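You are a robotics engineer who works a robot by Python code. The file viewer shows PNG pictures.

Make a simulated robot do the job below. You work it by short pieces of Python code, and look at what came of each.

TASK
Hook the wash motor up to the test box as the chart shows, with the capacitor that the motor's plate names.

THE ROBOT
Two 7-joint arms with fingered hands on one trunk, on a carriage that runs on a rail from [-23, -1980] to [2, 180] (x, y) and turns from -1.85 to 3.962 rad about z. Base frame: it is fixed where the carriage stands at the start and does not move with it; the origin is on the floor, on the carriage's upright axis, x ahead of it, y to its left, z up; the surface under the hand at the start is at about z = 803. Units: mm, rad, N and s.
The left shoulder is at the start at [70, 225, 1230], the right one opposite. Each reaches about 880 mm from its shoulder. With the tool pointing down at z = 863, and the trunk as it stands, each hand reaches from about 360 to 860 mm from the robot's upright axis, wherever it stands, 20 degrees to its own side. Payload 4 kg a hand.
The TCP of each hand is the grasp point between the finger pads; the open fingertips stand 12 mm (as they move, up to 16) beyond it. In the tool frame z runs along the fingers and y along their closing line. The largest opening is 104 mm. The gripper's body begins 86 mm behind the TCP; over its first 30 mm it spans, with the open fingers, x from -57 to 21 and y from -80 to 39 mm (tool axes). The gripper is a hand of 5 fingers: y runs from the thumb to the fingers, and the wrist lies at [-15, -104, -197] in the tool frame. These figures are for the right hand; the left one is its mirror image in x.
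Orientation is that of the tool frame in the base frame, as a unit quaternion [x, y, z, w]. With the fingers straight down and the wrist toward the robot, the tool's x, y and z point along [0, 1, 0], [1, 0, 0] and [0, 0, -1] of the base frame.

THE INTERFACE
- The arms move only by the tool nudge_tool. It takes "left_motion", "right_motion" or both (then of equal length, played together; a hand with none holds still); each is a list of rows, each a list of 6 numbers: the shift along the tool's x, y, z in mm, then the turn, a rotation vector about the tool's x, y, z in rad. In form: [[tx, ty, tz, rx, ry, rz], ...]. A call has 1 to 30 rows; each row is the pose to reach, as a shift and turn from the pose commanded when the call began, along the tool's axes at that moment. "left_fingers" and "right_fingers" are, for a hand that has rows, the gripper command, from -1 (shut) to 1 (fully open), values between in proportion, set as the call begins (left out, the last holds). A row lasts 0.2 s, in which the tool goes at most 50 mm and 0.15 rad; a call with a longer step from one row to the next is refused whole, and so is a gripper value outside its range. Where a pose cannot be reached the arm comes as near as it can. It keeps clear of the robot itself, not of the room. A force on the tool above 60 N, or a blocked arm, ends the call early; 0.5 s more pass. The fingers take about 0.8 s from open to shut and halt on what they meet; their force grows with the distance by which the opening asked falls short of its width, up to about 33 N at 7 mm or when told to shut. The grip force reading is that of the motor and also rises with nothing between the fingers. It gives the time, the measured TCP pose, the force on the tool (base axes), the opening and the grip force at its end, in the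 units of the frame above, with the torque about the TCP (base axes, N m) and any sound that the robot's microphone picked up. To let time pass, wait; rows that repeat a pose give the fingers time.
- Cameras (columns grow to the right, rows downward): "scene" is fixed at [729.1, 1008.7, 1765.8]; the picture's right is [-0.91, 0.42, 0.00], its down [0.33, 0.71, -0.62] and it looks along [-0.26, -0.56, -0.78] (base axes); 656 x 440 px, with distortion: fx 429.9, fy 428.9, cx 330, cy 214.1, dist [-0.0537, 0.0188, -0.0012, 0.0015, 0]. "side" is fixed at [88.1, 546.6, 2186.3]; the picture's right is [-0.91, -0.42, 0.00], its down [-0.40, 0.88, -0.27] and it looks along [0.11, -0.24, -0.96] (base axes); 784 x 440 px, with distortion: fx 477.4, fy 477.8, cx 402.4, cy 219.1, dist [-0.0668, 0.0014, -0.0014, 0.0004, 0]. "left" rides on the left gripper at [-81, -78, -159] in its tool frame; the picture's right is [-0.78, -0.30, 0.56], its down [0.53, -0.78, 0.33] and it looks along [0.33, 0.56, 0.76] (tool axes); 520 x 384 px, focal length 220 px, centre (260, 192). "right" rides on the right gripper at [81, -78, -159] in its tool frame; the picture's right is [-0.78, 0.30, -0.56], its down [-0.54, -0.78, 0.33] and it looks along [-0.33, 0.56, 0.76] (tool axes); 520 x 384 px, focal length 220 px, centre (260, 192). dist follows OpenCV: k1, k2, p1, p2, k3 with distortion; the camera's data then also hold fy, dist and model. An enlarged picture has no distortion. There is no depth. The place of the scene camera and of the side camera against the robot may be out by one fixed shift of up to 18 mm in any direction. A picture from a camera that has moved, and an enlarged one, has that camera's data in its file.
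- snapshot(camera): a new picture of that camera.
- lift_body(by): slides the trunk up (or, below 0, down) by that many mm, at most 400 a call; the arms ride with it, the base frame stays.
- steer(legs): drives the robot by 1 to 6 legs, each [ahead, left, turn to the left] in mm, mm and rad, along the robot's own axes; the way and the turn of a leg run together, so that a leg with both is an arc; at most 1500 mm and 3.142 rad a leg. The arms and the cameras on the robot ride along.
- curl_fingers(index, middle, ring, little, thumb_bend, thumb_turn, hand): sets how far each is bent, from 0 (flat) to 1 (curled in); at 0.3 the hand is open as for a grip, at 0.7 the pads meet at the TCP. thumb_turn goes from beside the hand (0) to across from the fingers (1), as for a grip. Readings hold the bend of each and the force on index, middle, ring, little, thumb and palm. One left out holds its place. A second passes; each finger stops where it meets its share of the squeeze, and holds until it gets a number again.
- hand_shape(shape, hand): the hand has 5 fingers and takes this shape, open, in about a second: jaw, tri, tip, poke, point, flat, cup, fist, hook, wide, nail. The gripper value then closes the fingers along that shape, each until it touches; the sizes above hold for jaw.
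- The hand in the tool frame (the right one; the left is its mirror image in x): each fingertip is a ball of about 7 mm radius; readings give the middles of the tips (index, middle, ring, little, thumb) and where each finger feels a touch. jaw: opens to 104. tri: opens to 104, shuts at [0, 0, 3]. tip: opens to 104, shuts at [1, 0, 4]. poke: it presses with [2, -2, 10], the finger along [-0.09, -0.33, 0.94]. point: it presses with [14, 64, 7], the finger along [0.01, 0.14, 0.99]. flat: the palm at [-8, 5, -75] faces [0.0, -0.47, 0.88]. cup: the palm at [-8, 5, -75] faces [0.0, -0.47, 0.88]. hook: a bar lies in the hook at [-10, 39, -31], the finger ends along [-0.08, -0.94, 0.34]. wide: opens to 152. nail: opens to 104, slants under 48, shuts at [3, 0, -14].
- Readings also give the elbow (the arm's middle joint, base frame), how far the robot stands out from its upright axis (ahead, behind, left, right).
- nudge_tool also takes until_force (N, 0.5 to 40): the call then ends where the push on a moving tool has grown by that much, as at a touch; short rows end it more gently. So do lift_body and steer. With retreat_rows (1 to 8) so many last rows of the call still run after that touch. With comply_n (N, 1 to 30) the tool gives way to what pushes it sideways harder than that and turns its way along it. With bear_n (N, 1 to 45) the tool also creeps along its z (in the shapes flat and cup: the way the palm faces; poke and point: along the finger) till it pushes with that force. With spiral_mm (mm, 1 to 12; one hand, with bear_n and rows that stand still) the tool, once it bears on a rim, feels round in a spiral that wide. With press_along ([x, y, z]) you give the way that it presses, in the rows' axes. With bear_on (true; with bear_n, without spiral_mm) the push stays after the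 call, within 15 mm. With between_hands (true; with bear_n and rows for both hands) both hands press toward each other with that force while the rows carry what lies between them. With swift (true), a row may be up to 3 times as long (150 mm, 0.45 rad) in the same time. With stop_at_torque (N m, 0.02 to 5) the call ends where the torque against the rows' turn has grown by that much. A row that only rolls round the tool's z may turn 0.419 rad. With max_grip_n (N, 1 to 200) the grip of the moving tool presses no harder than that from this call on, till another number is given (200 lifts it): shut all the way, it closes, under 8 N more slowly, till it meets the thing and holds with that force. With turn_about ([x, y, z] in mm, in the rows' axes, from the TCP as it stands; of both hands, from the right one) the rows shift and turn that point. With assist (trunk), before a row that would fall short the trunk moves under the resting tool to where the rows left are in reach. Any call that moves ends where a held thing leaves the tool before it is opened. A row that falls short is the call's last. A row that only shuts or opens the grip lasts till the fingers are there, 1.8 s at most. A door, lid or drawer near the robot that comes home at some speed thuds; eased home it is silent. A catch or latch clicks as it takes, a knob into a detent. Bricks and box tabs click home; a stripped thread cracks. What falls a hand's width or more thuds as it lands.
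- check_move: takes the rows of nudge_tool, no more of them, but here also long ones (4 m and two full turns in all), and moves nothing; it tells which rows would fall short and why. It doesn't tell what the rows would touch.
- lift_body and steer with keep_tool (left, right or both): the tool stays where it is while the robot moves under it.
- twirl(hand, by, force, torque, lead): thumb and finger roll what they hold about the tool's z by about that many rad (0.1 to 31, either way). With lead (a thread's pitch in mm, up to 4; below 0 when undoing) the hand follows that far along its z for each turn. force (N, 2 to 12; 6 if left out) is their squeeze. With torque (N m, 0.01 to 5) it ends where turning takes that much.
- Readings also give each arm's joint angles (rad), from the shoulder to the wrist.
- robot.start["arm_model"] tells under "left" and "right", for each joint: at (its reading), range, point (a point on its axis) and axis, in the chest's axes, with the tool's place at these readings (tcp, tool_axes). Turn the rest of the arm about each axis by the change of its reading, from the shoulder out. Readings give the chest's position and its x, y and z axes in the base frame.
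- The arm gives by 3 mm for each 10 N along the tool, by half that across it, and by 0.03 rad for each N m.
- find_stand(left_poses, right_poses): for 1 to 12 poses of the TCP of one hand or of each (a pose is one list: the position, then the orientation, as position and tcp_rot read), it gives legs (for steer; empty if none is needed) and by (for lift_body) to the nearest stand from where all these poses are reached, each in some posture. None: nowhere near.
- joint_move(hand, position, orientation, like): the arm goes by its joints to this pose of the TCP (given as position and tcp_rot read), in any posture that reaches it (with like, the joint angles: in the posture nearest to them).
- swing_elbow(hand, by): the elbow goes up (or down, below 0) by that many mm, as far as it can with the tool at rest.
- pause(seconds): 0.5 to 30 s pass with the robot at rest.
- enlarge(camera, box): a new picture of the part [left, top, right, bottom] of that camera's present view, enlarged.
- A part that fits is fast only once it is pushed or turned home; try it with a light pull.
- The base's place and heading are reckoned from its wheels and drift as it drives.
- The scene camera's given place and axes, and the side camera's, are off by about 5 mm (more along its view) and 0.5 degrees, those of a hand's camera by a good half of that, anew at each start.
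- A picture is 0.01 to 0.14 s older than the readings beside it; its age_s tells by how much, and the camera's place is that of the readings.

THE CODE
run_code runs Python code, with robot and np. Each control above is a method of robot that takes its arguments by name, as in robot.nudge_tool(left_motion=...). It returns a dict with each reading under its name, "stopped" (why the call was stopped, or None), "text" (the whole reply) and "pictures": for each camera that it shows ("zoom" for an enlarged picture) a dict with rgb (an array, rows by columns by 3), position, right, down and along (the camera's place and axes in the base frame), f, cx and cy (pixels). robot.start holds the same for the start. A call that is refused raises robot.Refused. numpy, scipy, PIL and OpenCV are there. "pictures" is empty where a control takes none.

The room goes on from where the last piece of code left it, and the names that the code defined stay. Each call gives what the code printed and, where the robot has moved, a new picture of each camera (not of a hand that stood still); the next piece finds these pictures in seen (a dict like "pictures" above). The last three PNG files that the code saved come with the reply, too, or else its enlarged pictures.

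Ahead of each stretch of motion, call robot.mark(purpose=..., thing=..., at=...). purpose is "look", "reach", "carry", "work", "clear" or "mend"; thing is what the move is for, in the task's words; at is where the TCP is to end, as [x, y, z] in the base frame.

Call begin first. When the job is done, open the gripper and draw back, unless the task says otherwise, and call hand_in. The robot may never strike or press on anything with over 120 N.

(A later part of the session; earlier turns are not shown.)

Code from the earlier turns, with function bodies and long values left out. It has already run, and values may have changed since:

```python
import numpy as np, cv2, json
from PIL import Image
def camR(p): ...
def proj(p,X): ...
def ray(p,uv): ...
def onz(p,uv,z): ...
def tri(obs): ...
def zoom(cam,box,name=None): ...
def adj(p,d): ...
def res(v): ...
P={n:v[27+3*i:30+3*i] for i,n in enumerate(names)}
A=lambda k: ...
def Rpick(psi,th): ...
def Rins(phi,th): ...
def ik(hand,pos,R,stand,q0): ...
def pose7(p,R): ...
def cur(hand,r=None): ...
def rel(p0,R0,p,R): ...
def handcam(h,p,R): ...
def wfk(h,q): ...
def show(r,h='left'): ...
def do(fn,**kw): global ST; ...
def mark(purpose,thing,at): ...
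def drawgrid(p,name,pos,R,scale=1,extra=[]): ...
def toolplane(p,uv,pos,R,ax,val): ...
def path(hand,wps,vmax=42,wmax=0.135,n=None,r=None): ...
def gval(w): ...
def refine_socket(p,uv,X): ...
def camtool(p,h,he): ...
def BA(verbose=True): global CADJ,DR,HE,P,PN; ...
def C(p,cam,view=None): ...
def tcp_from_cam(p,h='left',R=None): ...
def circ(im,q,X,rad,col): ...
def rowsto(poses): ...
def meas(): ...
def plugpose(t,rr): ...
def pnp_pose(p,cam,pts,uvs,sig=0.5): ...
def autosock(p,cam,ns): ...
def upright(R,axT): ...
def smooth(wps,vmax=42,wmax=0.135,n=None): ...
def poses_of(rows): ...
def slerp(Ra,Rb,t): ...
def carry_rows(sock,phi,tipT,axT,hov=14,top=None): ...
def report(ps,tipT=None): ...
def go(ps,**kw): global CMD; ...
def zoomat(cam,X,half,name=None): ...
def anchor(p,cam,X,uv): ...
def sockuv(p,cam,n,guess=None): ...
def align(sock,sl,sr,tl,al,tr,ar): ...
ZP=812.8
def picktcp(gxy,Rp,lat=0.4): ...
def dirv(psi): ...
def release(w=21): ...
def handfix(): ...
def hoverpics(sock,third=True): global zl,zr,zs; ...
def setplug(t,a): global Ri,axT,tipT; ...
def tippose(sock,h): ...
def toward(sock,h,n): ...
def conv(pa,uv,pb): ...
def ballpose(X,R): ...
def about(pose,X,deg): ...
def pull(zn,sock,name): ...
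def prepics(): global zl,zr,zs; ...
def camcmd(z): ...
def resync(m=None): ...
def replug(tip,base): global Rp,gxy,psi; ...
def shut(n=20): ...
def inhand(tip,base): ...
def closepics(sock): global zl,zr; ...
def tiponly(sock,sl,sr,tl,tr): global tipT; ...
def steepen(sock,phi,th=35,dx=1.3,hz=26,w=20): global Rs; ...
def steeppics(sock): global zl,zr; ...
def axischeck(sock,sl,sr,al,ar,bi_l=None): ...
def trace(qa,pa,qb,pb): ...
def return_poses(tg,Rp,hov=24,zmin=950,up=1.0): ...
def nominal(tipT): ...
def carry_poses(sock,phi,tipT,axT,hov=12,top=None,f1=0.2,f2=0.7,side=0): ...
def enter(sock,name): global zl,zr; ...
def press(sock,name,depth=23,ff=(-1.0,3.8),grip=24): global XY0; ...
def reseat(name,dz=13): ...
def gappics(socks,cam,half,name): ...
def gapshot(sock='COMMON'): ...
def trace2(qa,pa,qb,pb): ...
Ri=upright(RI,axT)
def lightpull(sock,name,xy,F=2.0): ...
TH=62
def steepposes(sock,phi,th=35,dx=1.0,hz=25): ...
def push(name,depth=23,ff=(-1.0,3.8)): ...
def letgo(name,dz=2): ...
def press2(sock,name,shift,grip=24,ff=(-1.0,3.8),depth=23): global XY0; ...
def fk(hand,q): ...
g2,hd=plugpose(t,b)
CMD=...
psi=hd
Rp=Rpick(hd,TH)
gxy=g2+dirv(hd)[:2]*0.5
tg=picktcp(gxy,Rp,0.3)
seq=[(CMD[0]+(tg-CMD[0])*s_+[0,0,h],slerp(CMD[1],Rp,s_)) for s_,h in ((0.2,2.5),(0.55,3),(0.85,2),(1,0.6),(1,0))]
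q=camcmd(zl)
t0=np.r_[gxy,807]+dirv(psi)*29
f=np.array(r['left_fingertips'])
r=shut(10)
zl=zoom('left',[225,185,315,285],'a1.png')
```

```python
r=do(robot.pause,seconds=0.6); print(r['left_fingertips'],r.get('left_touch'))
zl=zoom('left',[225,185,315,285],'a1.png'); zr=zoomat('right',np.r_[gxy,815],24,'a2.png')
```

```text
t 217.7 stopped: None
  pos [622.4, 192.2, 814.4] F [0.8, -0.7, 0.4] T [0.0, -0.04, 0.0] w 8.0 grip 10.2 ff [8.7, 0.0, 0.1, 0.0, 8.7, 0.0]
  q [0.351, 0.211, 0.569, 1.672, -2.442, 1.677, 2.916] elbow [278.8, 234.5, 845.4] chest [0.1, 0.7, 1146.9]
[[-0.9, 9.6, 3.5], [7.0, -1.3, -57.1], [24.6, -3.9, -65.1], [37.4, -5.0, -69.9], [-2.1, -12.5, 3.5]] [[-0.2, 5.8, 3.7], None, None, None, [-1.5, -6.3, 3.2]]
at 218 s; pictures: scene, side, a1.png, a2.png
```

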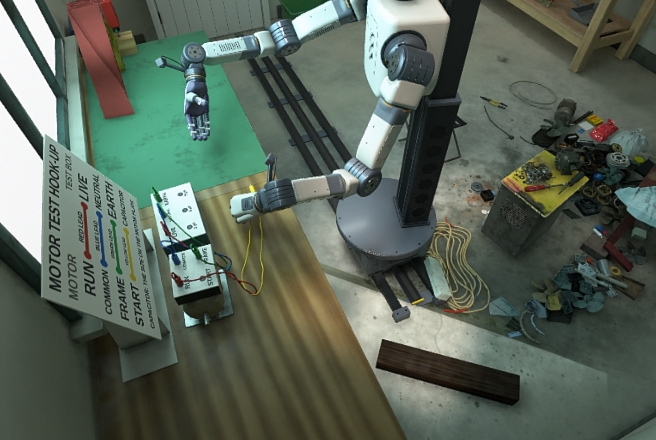

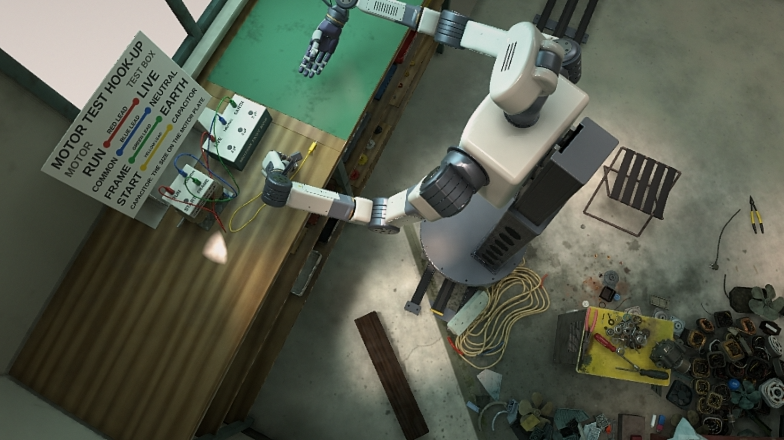

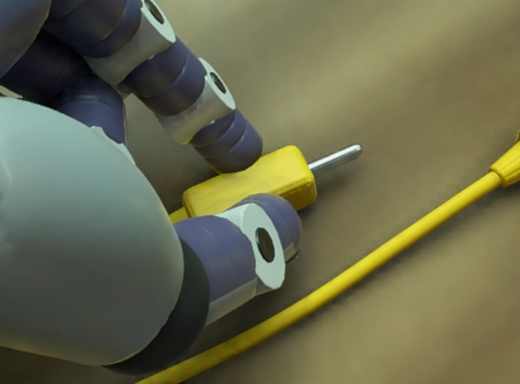

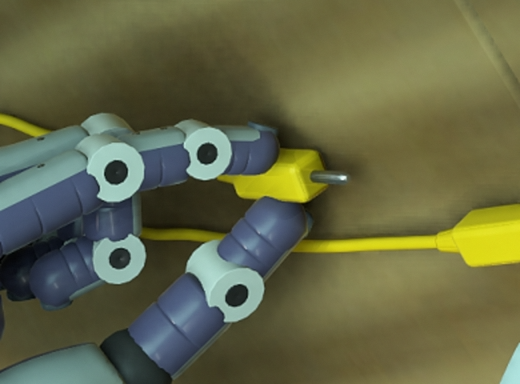

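```python
ql=camcmd(zl); qr=C(zr,'right')
tipT,axT=inhand((361,148.5),(310,168)); print(tipT,axT)
print('right view: tip',onz(qr,(348,179),807),'rear',onz(qr,(222,180),807))
axT=np.array([-0.88,0.03,0.46]); axT/=np.linalg.norm(axT)
ps=carry_poses('START',10,tipT,axT,hov=20,top=1015,f1=0.05,f2=0.55); report(ps,tipT)
e=(ps[-1][0]-[0,0,33],ps[-1][1]); Rs_=Rins(10,35); Xs=P['START']+[1,0,25]
print(robot.check_move(left_motion=rowsto(ps+[e,ballpose(Xs,slerp(e[1],Rs_,0.5)),ballpose(Xs,Rs_),ballpose(Xs-[0,0,23],Rs_)]))['text'])
zs=zoomat('side',np.array([690,340,830.]),70,'a3.png')
```

```text
tip [614.08 160.76 807.  ] len 12.933443995865318 heading pin -105.74667121105601 tip-grip -102.11210845640737 28.862851297308833 hand -107.82054013825304
[-25.07   1.72  20.35] [-0.88  0.07  0.47]
right view: tip [615.25 161.1  807.  ] rear [625.34 214.62 807.  ]
[622. 191. 818.] tip [614. 161. 812.] cam [549. 218. 997.] wrist [555. 324. 985.]
[622. 191. 828.] tip [614. 161. 822.] cam [ 549.  218. 1007.] wrist [555. 324. 995.]
[622. 191. 850.] tip [614. 161. 843.] cam [ 545.  216. 1027.] wrist [ 554.  321. 1018.]
[622. 192. 880.] tip [613. 162. 871.] cam [ 536.  210. 1054.] wrist [ 549.  315. 1051.]
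[623. 192. 906.] tip [613. 164. 894.] cam [ 524.  204. 1074.] wrist [ 543.  308. 1079.]
[623. 193. 931.] tip [613. 166. 916.] cam [ 512.  199. 1091.] wrist [ 536.  302. 1105.]
[624. 195. 953.] tip [614. 170. 935.] cam [ 502.  196. 1104.] wrist [ 529.  296. 1127.]
[626. 197. 972.] tip [615. 173. 952.] cam [ 492.  195. 1113.] wrist [ 523.  292. 1146.]
[627. 199. 987.] tip [617. 178. 964.] cam [ 483.  196. 1117.] wrist [ 516.  288. 1159.]
[629. 202. 997.] tip [620. 183. 972.] cam [ 475.  199. 1115.] wrist [ 510.  286. 1166.]
[ 632.  206. 1002.] tip [623. 189. 976.] cam [ 469.  204. 1108.] wrist [ 504.  285. 1167.]
[ 639.  217. 1005.] tip [631. 203. 978.] cam [ 468.  217. 1099.] wrist [ 502.  292. 1166.]
[ 650.  235. 1009.] tip [644. 222. 979.] cam [ 472.  237. 1089.] wrist [ 505.  306. 1163.]
[ 664.  257. 1011.] tip [660. 247. 981.] cam [ 481.  264. 1078.] wrist [ 512.  325. 1159.]
[ 680.  281. 1013.] tip [678. 274. 982.] cam [ 493.  295. 1066.] wrist [ 520.  349. 1154.]
[ 696.  308. 1015.] tip [696. 302. 983.] cam [ 507.  328. 1054.] wrist [ 530.  374. 1147.]
[ 713.  333. 1015.] tip [715. 330. 983.] cam [ 522.  361. 1042.] wrist [ 540.  400. 1140.]
[ 733.  367. 1014.] tip [736. 365. 982.] cam [ 542.  400. 1035.] wrist [ 557.  435. 1135.]
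[ 756.  408. 1013.] tip [761. 406. 981.] cam [ 566.  445. 1027.] wrist [ 578.  476. 1128.]
[ 776.  439. 1009.] tip [782. 439. 977.] cam [ 586.  481. 1017.] wrist [ 595.  508. 1120.]
[ 784.  447. 1003.] tip [790. 447. 972.] cam [ 595.  493. 1008.] wrist [ 601.  517. 1111.]
[785. 447. 987.] tip [792. 447. 955.] cam [596. 493. 991.] wrist [ 603.  517. 1095.]
every row is in reach
left fingertips at the last pose, as now bent (base frame): [[795.0, 438.0, 938.0], [765.0, 445.0, 994.0], [774.0, 448.0, 1009.0], [781.0, 450.0, 1020.0], [790.0, 459.0, 938.0]]
at 218 s; pictures: scene, side, a3.png
```

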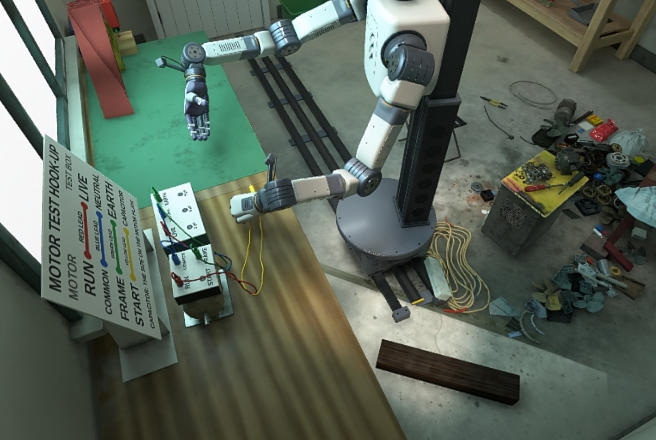

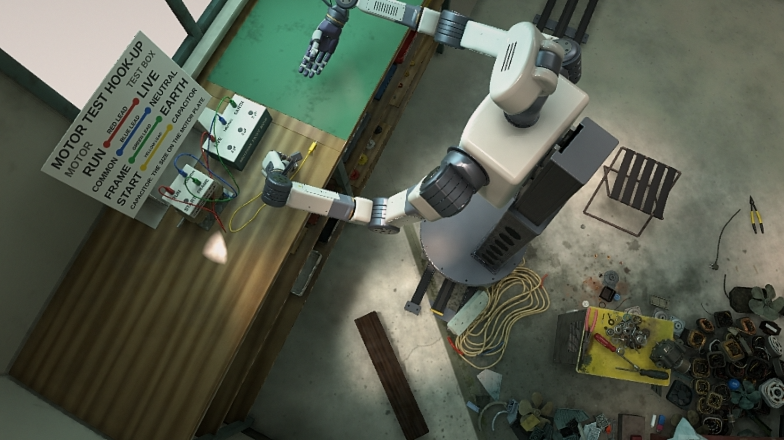

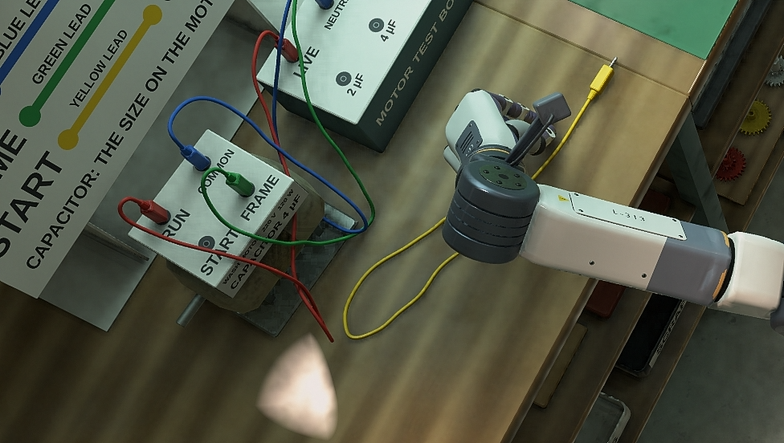

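```python
def carry2(sock,phi,tipT,axT,hov,mids):
    Ri=upright(Rins(phi,TH),axT); end=P[sock]+[0,0,hov]-Ri@tipT; p0,R0=CMD
    lift=[(p0+[0,0,h],R0) for h in (5,15)]
    save=CMD[0]; CMD[0]=lift[-1][0]
    w=[(p0+[0,0,55],slerp(R0,Ri,0.04))]+[(np.array(p,float),slerp(R0,Ri,s_)) for p,s_ in mids]+[(end+[-5,0,12],Ri),(end,Ri)]
    ps=poses_of(smooth(w)); CMD[0]=save
    return lift+ps
ps=carry2('START',10,tipT,axT,20,[((632,240,985),0.45),((680,375,1012),0.85),((742,440,1012),0.98)]); report(ps,tipT)
c=robot.check_move(left_motion=rowsto(ps))['text']; print(c)
if c.startswith('every row'):
    mark('carry','yellow lead plug to START',ps[-1][0]); r=go(ps); print(r['left_fingertips']); sl,sr=hoverpics('START')
```

```text
[622. 191. 818.] tip [614. 161. 812.] cam [549. 218. 997.] wrist [555. 324. 985.]
[622. 191. 828.] tip [614. 161. 822.] cam [ 549.  218. 1007.] wrist [555. 324. 995.]
[622. 191. 854.] tip [614. 161. 847.] cam [ 544.  215. 1031.] wrist [ 553.  321. 1023.]
[622. 192. 888.] tip [613. 163. 878.] cam [ 531.  208. 1060.] wrist [ 547.  314. 1060.]
[623. 198. 917.] tip [613. 170. 903.] cam [ 518.  206. 1080.] wrist [ 539.  310. 1091.]
[625. 206. 942.] tip [614. 181. 925.] cam [ 505.  209. 1095.] wrist [ 532.  310. 1116.]
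[627. 218. 962.] tip [617. 194. 942.] cam [ 493.  216. 1103.] wrist [ 524.  313. 1136.]
[630. 230. 977.] tip [620. 210. 955.] cam [ 483.  227. 1105.] wrist [ 517.  318. 1149.]
[633. 244. 987.] tip [624. 226. 962.] cam [ 475.  241. 1101.] wrist [ 510.  325. 1155.]
[638. 263. 995.] tip [630. 248. 968.] cam [ 469.  262. 1093.] wrist [ 504.  339. 1157.]
[ 645.  288. 1002.] tip [639. 276. 973.] cam [ 468.  290. 1084.] wrist [ 501.  360. 1157.]
[ 655.  317. 1007.] tip [651. 307. 977.] cam [ 471.  325. 1072.] wrist [ 502.  385. 1155.]
[ 667.  347. 1011.] tip [665. 340. 979.] cam [ 479.  362. 1060.] wrist [ 505.  414. 1149.]
[ 681.  377. 1012.] tip [682. 372. 980.] cam [ 490.  401. 1045.] wrist [ 511.  443. 1140.]
[ 707.  414. 1012.] tip [710. 411. 980.] cam [ 516.  447. 1032.] wrist [ 531.  481. 1132.]
[ 743.  440. 1012.] tip [749. 440. 980.] cam [ 553.  483. 1020.] wrist [ 562.  510. 1122.]
[ 778.  447. 1001.] tip [784. 447. 970.] cam [ 588.  492. 1006.] wrist [ 595.  517. 1109.]
[785. 447. 987.] tip [792. 447. 955.] cam [596. 493. 991.] wrist [ 603.  517. 1095.]
every row is in reach
left fingertips at the last pose, as now bent (base frame): [[791.0, 438.0, 986.0], [739.0, 440.0, 1023.0], [740.0, 442.0, 1041.0], [741.0, 443.0, 1054.0], [786.0, 460.0, 986.0]]
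t 221.7 stopped: None
  pos [785.8, 448.4, 988.0] F [-0.8, 0.7, -0.1] T [-0.02, 0.02, -0.02] w 7.2 grip 9.6 ff [8.6, 0.0, 0.1, 0.0, 8.6, 0.0]
  q [0.586, 0.778, 0.511, 1.169, -1.957, 1.286, 1.0] elbow [344.6, 386.9, 959.4] chest [-0.1, 0.8, 1146.0]
   left joints allow a turn about the tool's z of : [2.967, -6.283]
  meas [[785.8, 448.4, 988.0], [786.6, 447.9, 987.3]] cmd [785.48 446.93 987.  ] rot err [-0.02 -0.16  0.27] touch [[0.0, 6.1, 3.2], None, None, None, [0.2, -5.5, 2.2]]
[[-0.9, 9.6, 3.5], [7.0, -1.3, -57.1], [24.6, -3.9, -65.1], [37.4, -5.0, -69.9], [0.8, -12.2, 3.0]]
  sock left model [368.42 150.59] found [365.2  145.97] 7.32
  sock right model [365.73 139.18] found [362.04 131.03] 7.93
at 222 s; pictures: scene, left, side, a1.png, a2.png, a3.png
```

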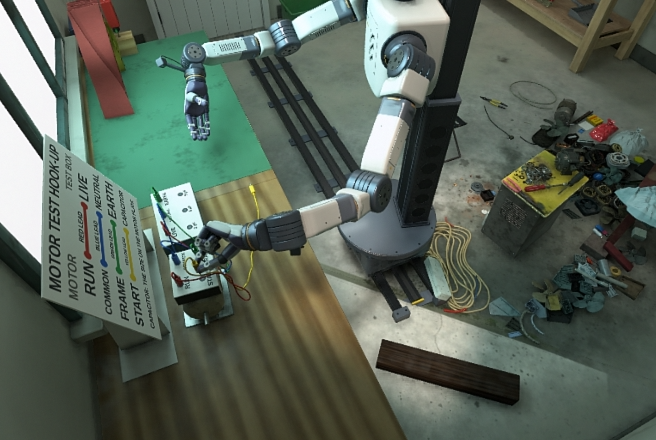

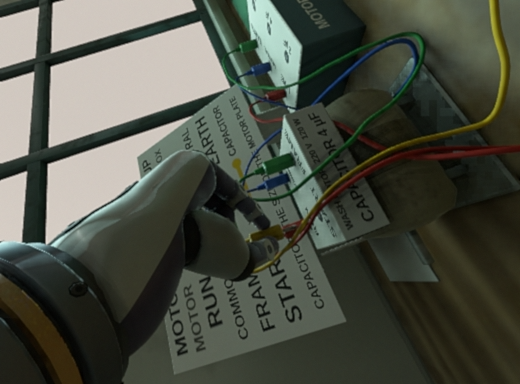

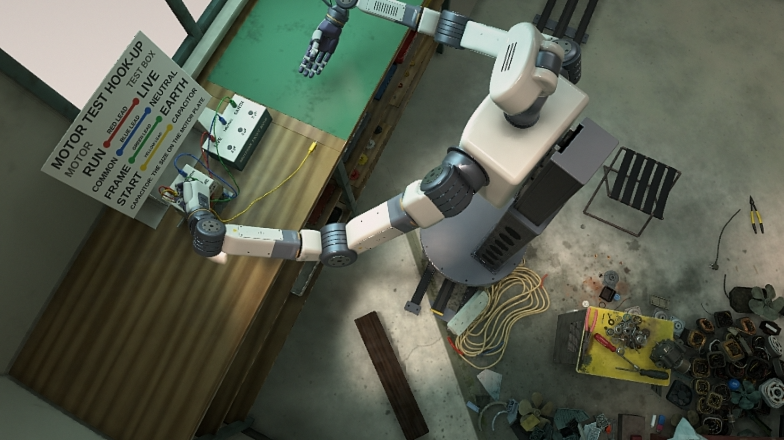

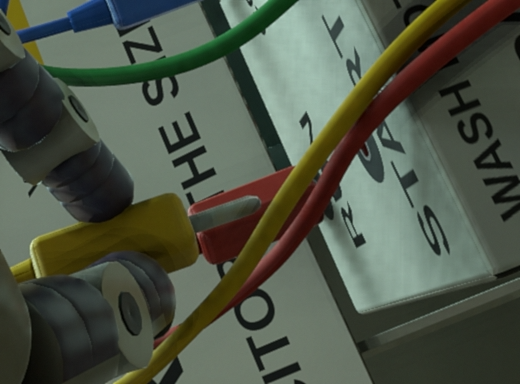

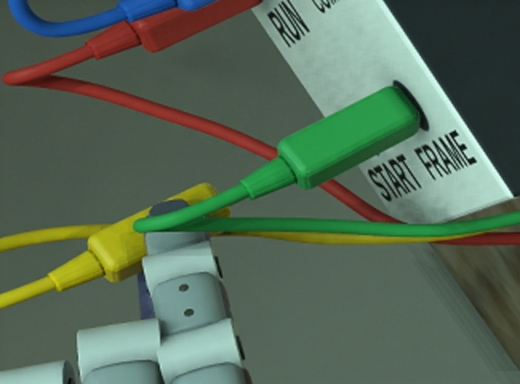

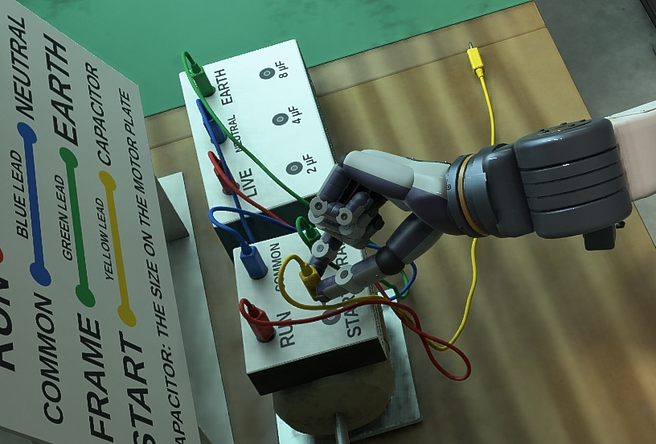

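```python
zs=zoomat('scene',P['START']+[0,0,25],16,'a1.png'); zd=zoomat('side',P['START']+[0,0,25],18,'a2.png')
Image.fromarray(zr['rgb']).resize((1040,768),Image.LANCZOS).save('a3.png')
print(proj(C(zs,'scene'),[P['START'],P['START']+[0,0,20],P['RUN']]))
```

```text
[[362.32 292.95]
 [333.63 230.94]
 [ 59.08 375.78]]
at 222 s; pictures: a1.png, a2.png, a3.png
```

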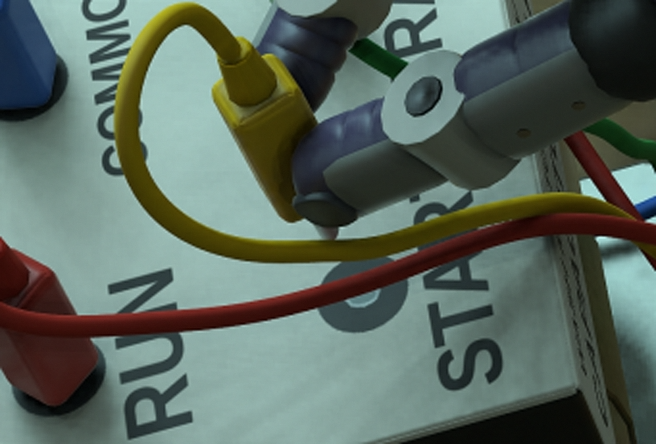

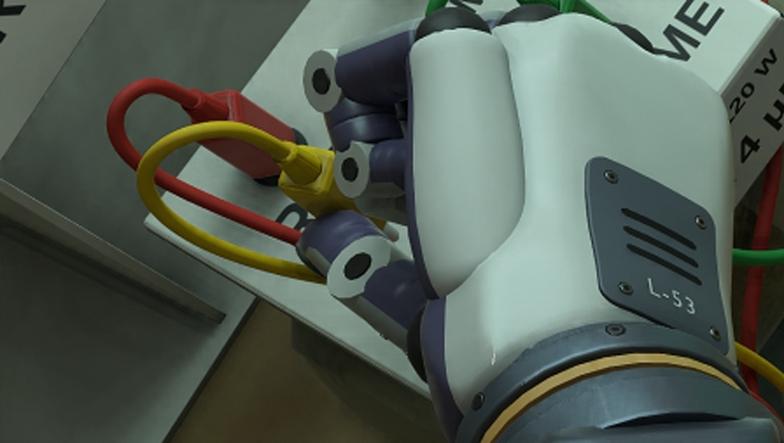

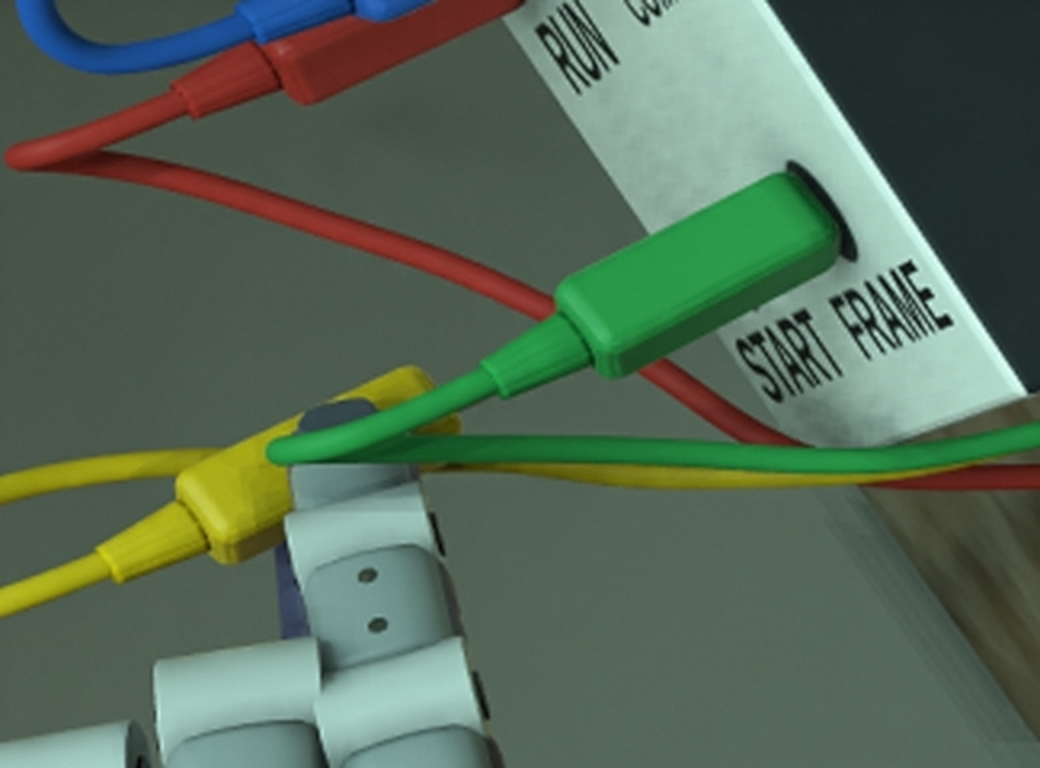

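```python
S_=P['START']
ql=anchor(zl,'left',S_,np.array([366,147.])); qs=anchor(zs,'scene',S_,np.array([363,291.])); qr=anchor(zr,'right',S_,np.array([363.5,130.3]))
t,e=tri([(ql,(260,203)),(qs,(330,238))]); print('tip L+scene',t-S_,e)
rear,e=tri([(qr,(53,283)),(qs,(232,47))]); print('rear R+scene',rear-S_,e,'in left px',proj(ql,rear))
print('len',np.linalg.norm(t-rear),'axis',(t-rear)/np.linalg.norm(t-rear),'tip in right px',proj(qr,t), 'slope',(proj(qr,t)[0][1]-283)/(proj(qr,t)[0][0]-53))
nl=np.cross(ray(ql,(260,203))[1],ray(ql,(15,272))[1]); nr=np.cross(ray(qr,(53,283))[1],ray(qr,(253,283-200*0.49))[1]); a=np.cross(nl,nr); a/=np.linalg.norm(a); a*=-np.sign(a[2]); print('axis L+R',a)
qd=C(zd,'side'); print('side: tip px',proj(qd,t),'rear px',proj(qd,rear))
Image.fromarray(zl['rgb']).resize((1040,768),Image.LANCZOS).save('a1.png')
print('yellow cable'); trace2(qs,[(200,235),(260,251),(330,251),(400,240),(470,220),(540,205),(600,208)],ql,[(125,380),(170,350),(215,305),(255,245),(295,185),(345,120),(400,55),(455,0)])
print('red cable'); trace2(qs,[(200,320),(280,308),(350,288),(420,262),(490,236),(560,224)],ql,[(160,340),(230,305),(275,262),(310,210),(345,155),(385,100),(440,55),(510,10)])
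```

```text
tip L+scene [ 0.84  2.79 22.52] [0.29629198059406164, 0.29629198059408696]
rear R+scene [ 2.25  0.13 76.78] [0.2211941893439068, 0.22119418934407906] in left px [[-15.73 296.28]]
len 54.350541526428174 axis [-0.03  0.05 -1.  ] tip in right px [[276.37 173.45]] slope -0.4904413597996886
axis L+R [-0.02  0.09 -1.  ]
side: tip px [[393.06 237.25]] rear px [[283.72 150.52]]
yellow cable
[808.46 467.88 993.71] 1.3 tool [ 17.67 -16.83  20.4 ]
[801.12 468.37 986.86] 0.0 tool [  8.25 -18.38  17.27]
[791.9  465.43 975.98] 0.0 tool [ -5.8  -16.76  13.79]
[783.32 446.15 944.12] 0.0 tool [-39.02   1.69  17.84]
[771.68 447.38 944.46] 0.0 tool [-44.02  -1.56   7.76]
[760.48 445.49 938.82] 0.0 tool [-54.28  -1.47   0.31]
[751.83 439.66 923.51] 0.2 tool [-72.14   3.23  -1.11]
red cable
[815.23 459.7  961.83] 0.0 tool [-7.89 -6.64 39.69]
[806.53 436.36 922.97] 0.1 tool [-47.59  16.    46.19]
[794.63 438.69 924.76] 0.0 tool [-51.36  11.58  35.39]
[782.18 442.42 930.41] 0.0 tool [-51.89   5.58  22.57]
[769.56 449.67 941.35] 0.0 tool [-47.62  -4.09   7.73]
[758.53 447.31 934.11] 0.0 tool [-59.25  -3.45   1.09]
at 222 s; pictures: a1.png
```

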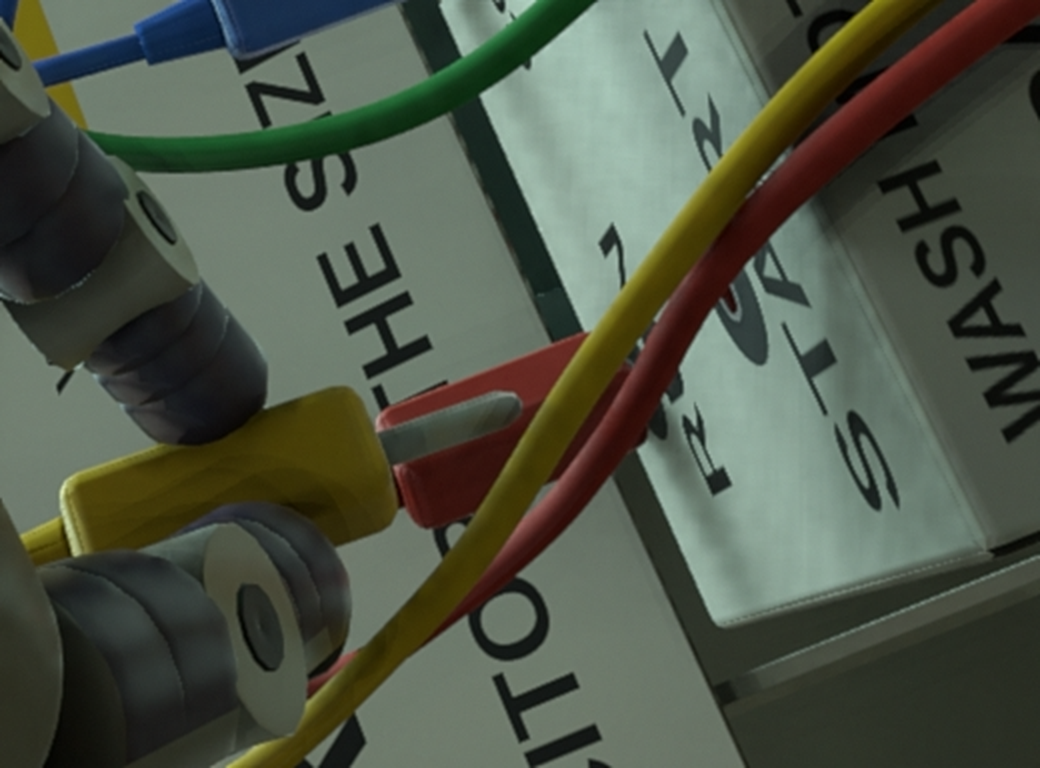

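```python
a=np.array([-0.025,0.065,-1.]); a/=np.linalg.norm(a)
setplug(t,a); print(tipT,axT,Ri[:,2],Ri[:,1])
t0=CMD[0]+CMD[1]@tipT; ps=[]
for s_,h in ((0.6,17),(0.95,10.5),(1,6),(1,4)):
    R_=slerp(CMD[1],Ri,s_); ps.append((np.r_[t0[:2]+(S_-t0)[:2]*s_,S_[2]+h]-R_@tipT,R_))
mark('carry','yellow lead plug to START',ps[-1][0]); r=go(ps); print(r['left_fingertips'])
zl=zoomat('left',S_+[0,0,14],30,'a1.png'); zr=zoomat('right',S_+[0,0,28],20,'a2.png'); zs=zoomat('scene',S_+[0,0,20],16,'a3.png')
print(proj(C(zl,'left'),S_),proj(C(zr,'right'),S_),proj(C(zs,'scene'),S_))
```

```text
[-22.3   -0.96  20.39] [-0.89 -0.04  0.45] [ 0.88  0.14 -0.45] [ 0.17 -0.98  0.04]
t 222.8 stopped: None
  pos [785.5, 445.3, 968.4] F [0.0, -0.7, -0.7] T [0.0, 0.03, 0.0] w 7.8 grip 10.2 ff [10.0, 0.0, 0.0, 0.0, 10.0, 0.1]
  q [0.548, 0.747, 0.56, 1.154, -1.915, 1.262, 0.963] elbow [336.9, 380.1, 946.6] chest [0.1, 0.8, 1146.0]
   left joints allow a turn about the tool's z of : [2.967, -6.283]
  meas [[785.5, 445.3, 968.4], [784.8, 447.8, 969.1]] cmd [783.91 446.03 968.43] rot err [0.38 0.17 0.35] touch [[-2.0, 3.9, 3.6], None, None, None, [-0.3, -7.2, 2.9]]
[[-1.9, 10.6, 3.7], [7.0, -1.3, -57.1], [24.6, -3.9, -65.1], [37.4, -5.0, -69.9], [0.8, -12.2, 3.0]]
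[[353.4 162.4]] [[365.29 139.74]] [[362.32 279.15]]
at 223 s; pictures: scene, left, side, a1.png, a2.png, a3.png
```

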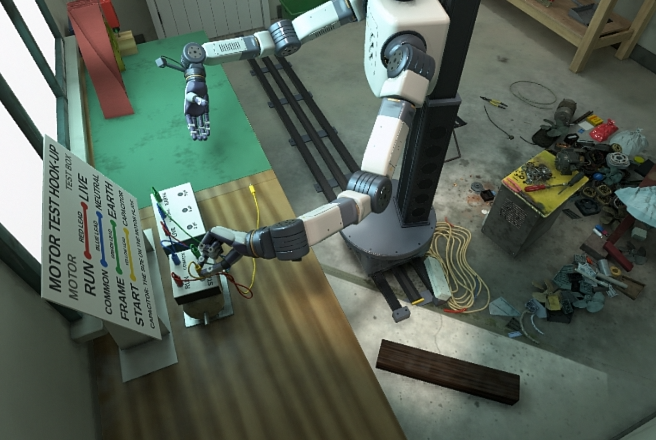

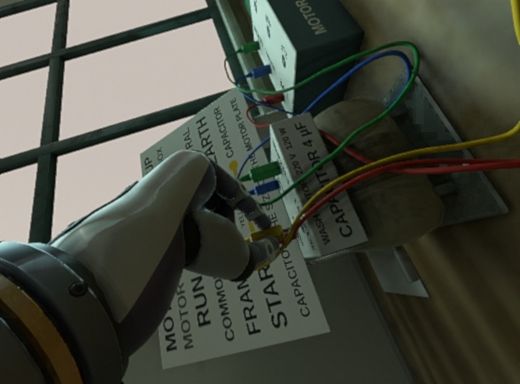

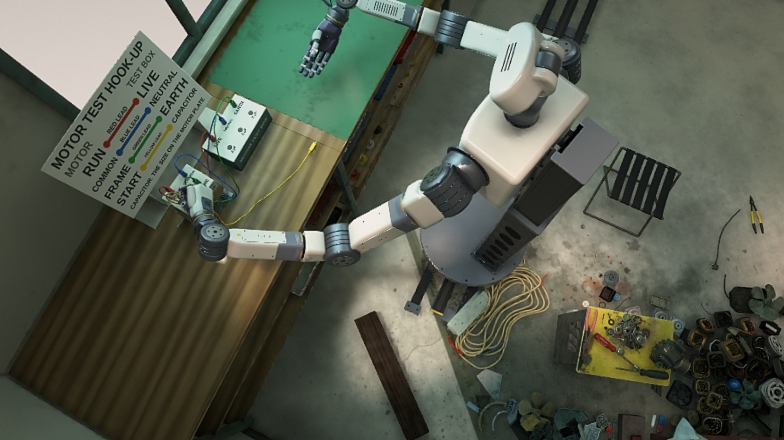

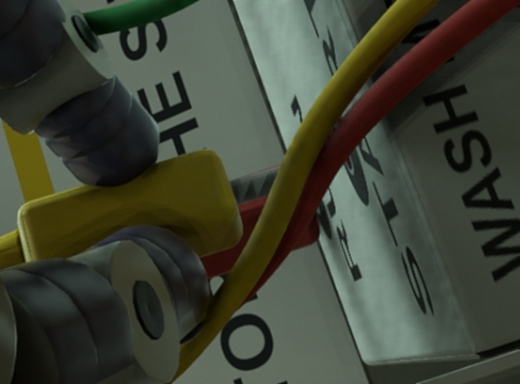

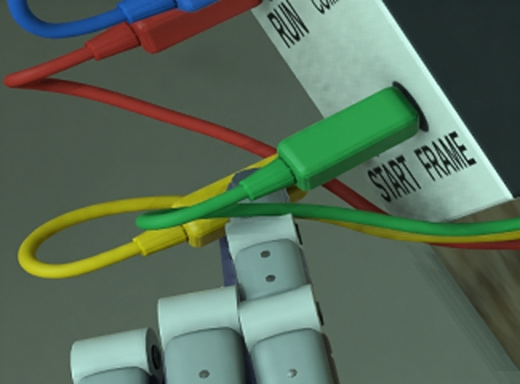

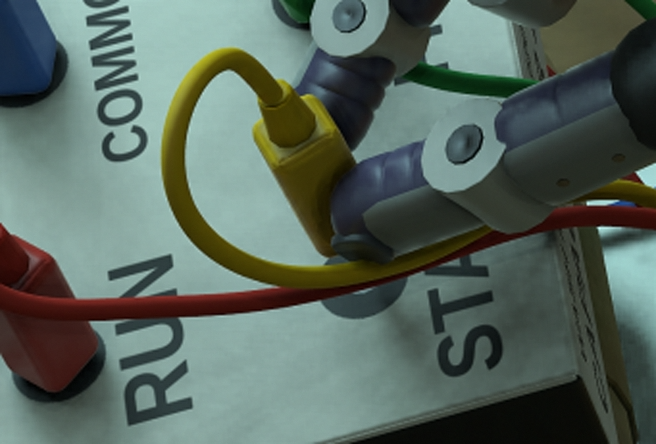

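```python
ql_old=ql
ql=anchor(zl,'left',S_,np.array([349.3,158.5])); qs=anchor(zs,'scene',S_,np.array([363.5,277.])); qr=anchor(zr,'right',S_,np.array([362.8,131.0]))
rear2,e=tri([(qr,(138,247)),(qs,(275,95))]); print('rear',rear2-S_,e)
# carry the old hand-camera rays into the new picture
def camframe(q): return np.c_[q['right'],q['down'],q['along']]
def transfer(uv):
    d=camframe(ql_old).T@ray(ql_old,uv)[1]; return proj(ql,np.array(ql['position'])+200*camframe(ql)@d)[0]
for nm,uv in [('tip',(260,203)),('pin base',(192,223)),('body front top',(172,193)),('body rear top',(33,239))]: print(nm,transfer(uv))
tipuv=transfer((260,203)); o,dv=ray(ql,tipuv)
guess=rear2+54.35*(CMD[1]@axT); print('tip from rear+axis',guess-S_)
tt=o+dv*((guess-o)@dv); print('on left ray',tt-S_)
# rigid transfer through the camera frame
t_cam=camframe(ql_old).T@(t-np.array(ql_old['position'])); print('rigid with camera',np.array(ql['position'])+camframe(ql)@t_cam-S_)
Image.fromarray(zl['rgb']).resize((1040,768),Image.LANCZOS).save('a1.png')
```

```text
rear [ 0.45  0.25 57.59] [0.13704228904691065, 0.1370422890468343]
tip [320.8  161.87]
pin base [230.13 188.53]
body front top [203.47 148.53]
body rear top [ 18.13 209.87]
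tip from rear+axis [0.45 0.25 3.24]
on left ray [ 0.3  -0.85  3.89]
rigid with camera [-0.58 -0.42  3.84]
at 223 s; pictures: a1.png
```

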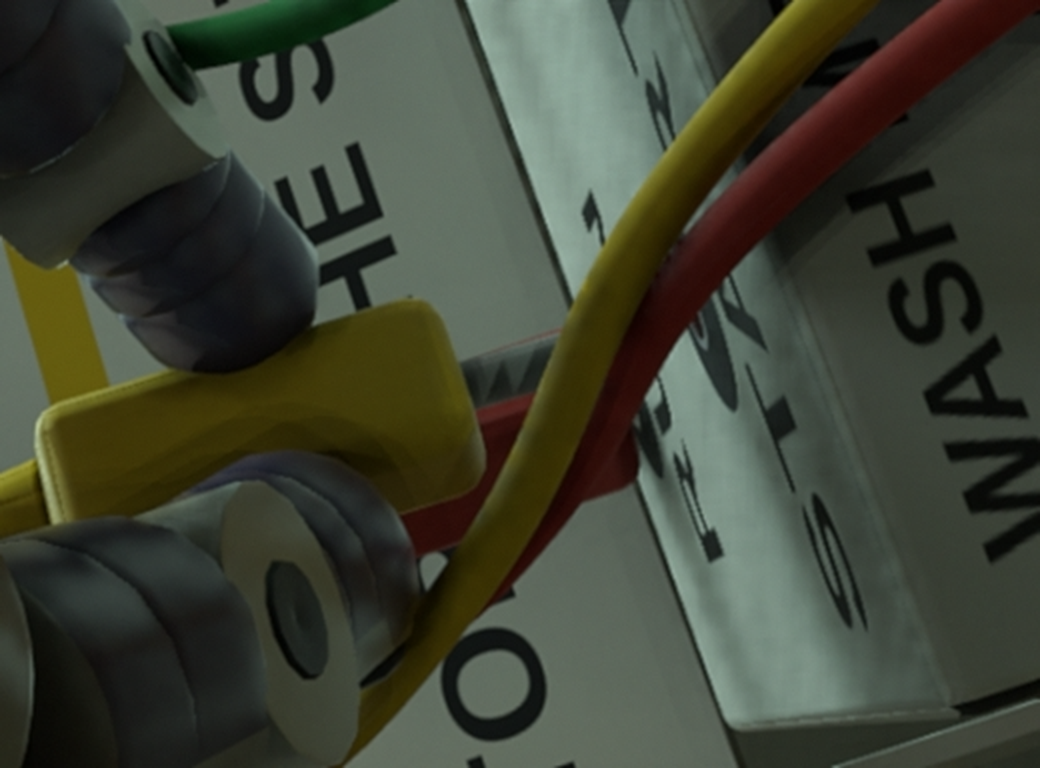

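```python
t=S_+np.array([0.2,-0.1,3.5]); tipT=CMD[1].T@(t-CMD[0])
r=enter('START','yellow lead plug into START'); zs=zoomat('scene',S_+[0,0,20],16,'a3.png')
```

```text
t 224.5 stopped: None
  pos [783.2, 446.7, 957.5] F [0.0, -0.2, 6.5] T [-0.01, -0.02, -0.04] w 7.7 grip 9.3 ff [10.6, 0.0, 0.1, 0.0, 9.5, 0.1]
  q [0.527, 0.733, 0.572, 1.141, -1.897, 1.246, 0.932] elbow [333.9, 382.0, 939.8] chest [-1.4, -0.9, 1145.7]
   left joints allow a turn about the tool's z of : [2.967, -6.283]
  meas [[783.2, 446.7, 957.5], [782.9, 445.6, 955.5]] cmd [783.71 446.13 951.93] rot err [-0.07 -0.29  0.06] touch [[-0.8, 5.6, 3.9], None, None, None, [-0.6, -4.9, 2.2]]
[[-1.9, 10.6, 3.7], [7.0, -1.3, -57.1], [24.6, -3.9, -65.1], [37.4, -5.0, -69.9], [0.9, -11.4, 1.7]]
at 224 s; pictures: scene, left, side, a1.png, a2.png, a3.png
```

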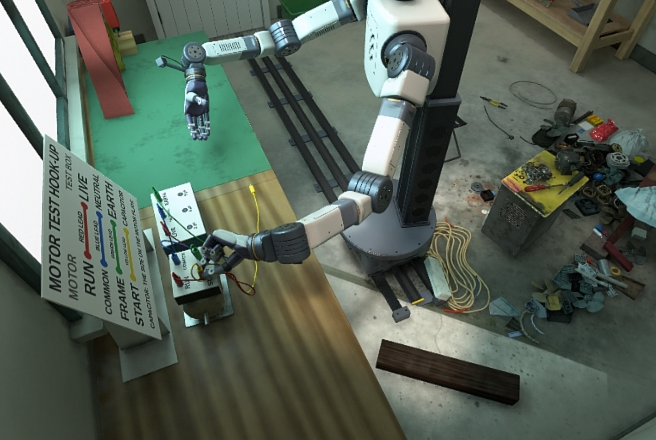

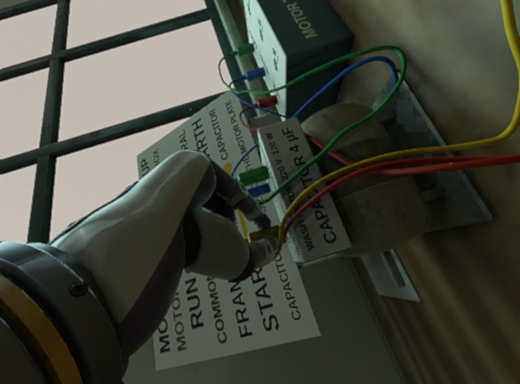

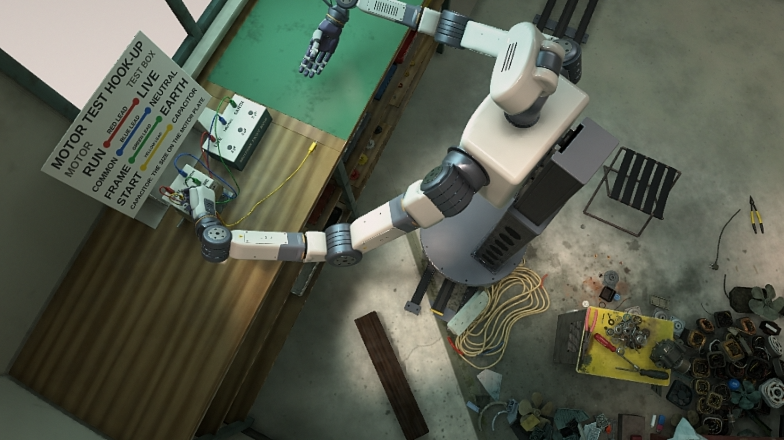

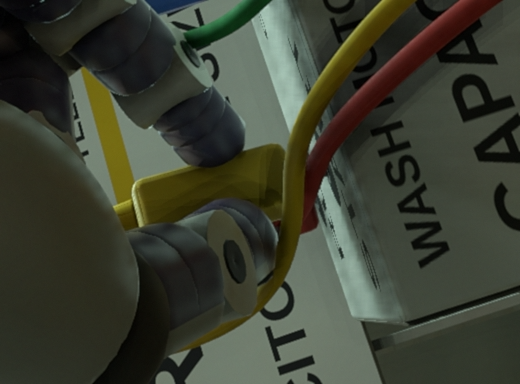

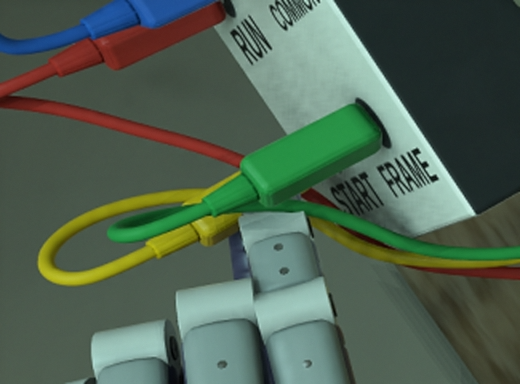

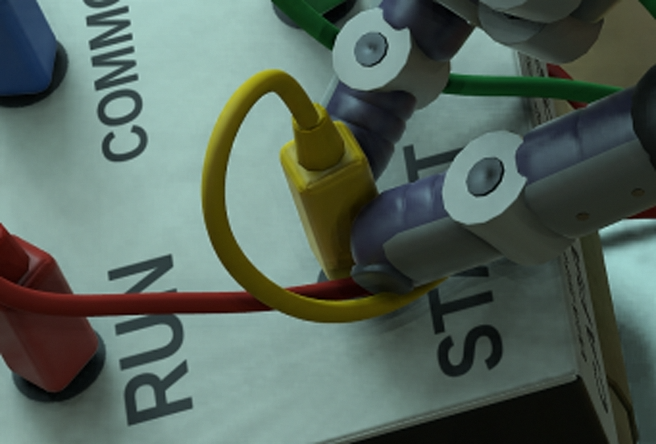

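```python
qs=anchor(zs,'scene',S_,np.array([363.5,277.])); qr=anchor(zr,'right',S_,np.array([324.0,152.5]))
rear3,e=tri([(qr,(152,250)),(qs,(311,118))]); print('rear',rear3-S_,e)
print('red'); trace2(qs,[(200,303),(250,301),(300,296),(340,288)],qr,[(130,125),(190,144),(240,165),(280,180),(315,196),(350,220),(390,245)])
for h in (5,9,13): print(h,'red if at y+7:',proj(qs,S_+[0,7,h]),proj(qr,S_+[0,7,h]))
zl2=zoomat('left',S_+[0,0,8],24,'a1.png'); zr2=zoomat('right',S_+[0,0,15],14,'a2.png'); zd=zoomat('side',S_+[0,0,15],16,'a3.png')
```

```text
rear [-2.36 -1.48 46.1 ] [0.4168714152590164, 0.4168714152589131]
red
[815.35 458.57 961.  ] 0.1 tool [23.36 -6.4  25.52]
[808.26 458.26 956.18] 0.0 tool [15.91 -7.52 21.4 ]
[801.08 457.82 951.98] 0.1 tool [ 8.97 -8.49 16.91]
[795.   456.52 948.26] 0.0 tool [ 2.84 -8.41 13.04]
5 red if at y+7: [[366.37 295.13]] [[302.25 167.01]]
9 red if at y+7: [[360.67 282.84]] [[287.59 174.67]]
13 red if at y+7: [[354.93 270.47]] [[272.8 182.4]]
at 224 s; pictures: a1.png, a2.png, a3.png
```

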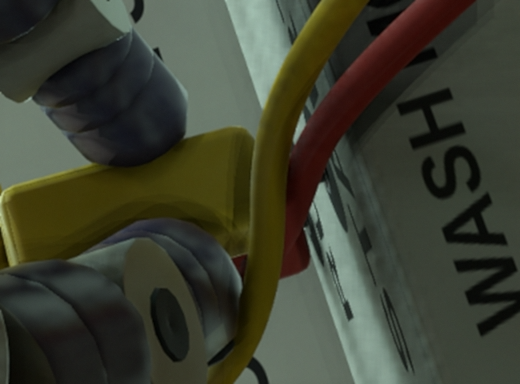

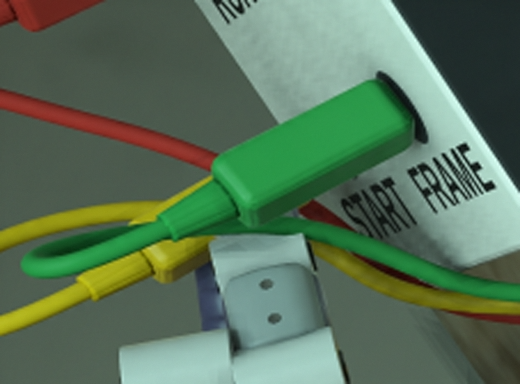

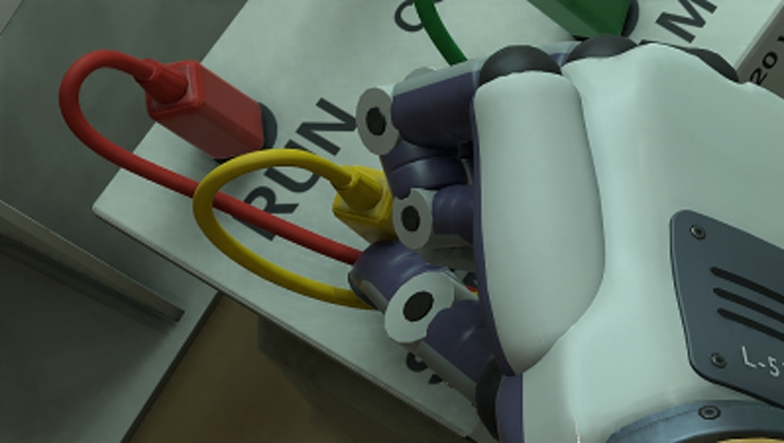

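```python
pv=steepposes('START',10,dx=0.7); c=robot.check_move(left_motion=rowsto(pv+[(pv[-1][0]-[0,0,23],pv[-1][1])]))['text']; print(c)
if c.startswith('every row'):
    mark('reach','yellow lead plug in START, hold for pressing',pv[-1][0])
    r=steepen('START',10,dx=0.7,hz=25.5); steeppics('START'); zs=zoomat('scene',S_+[0,0,20],16,'a3.png')
```

```text
every row is in reach
left fingertips at the last pose, as now bent (base frame): [[794.0, 438.0, 937.0], [765.0, 445.0, 994.0], [774.0, 449.0, 1009.0], [781.0, 451.0, 1020.0], [791.0, 459.0, 941.0]]
from [786.75 446.91 954.93] to [792.58 447.72 960.82] lat -0.3091406756003304
t 226.3 stopped: None
  pos [789.5, 448.0, 963.9] F [0.2, 0.1, -0.6] T [0.01, 0.01, 0.01] w 22.7 grip 0.0 ff [0.0, 0.1, 0.1, 0.0, 0.0, 0.1]
  q [1.047, 0.876, 0.131, 0.665, -2.073, 1.517, 1.183] elbow [397.1, 390.1, 1058.7] chest [0.4, 0.5, 1146.3]
   left joints allow a turn about the tool's z of : [0.349, -1.571]
  meas [[789.5, 448.0, 963.9], [790.8, 448.1, 965.3]] cmd [790.65 447.08 963.68] rot err [0.04 0.17 0.13] touch None
[[0.6, 17.1, 4.3], [7.5, -3.9, -48.0], [25.2, -7.0, -55.0], [35.3, -8.2, -61.0], [-0.4, -18.4, 3.5]]
socket model [[340.66 181.28]] [[333.88 149.34]]
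at 226 s; pictures: scene, left, side, a1.png, a2.png, a3.png
```

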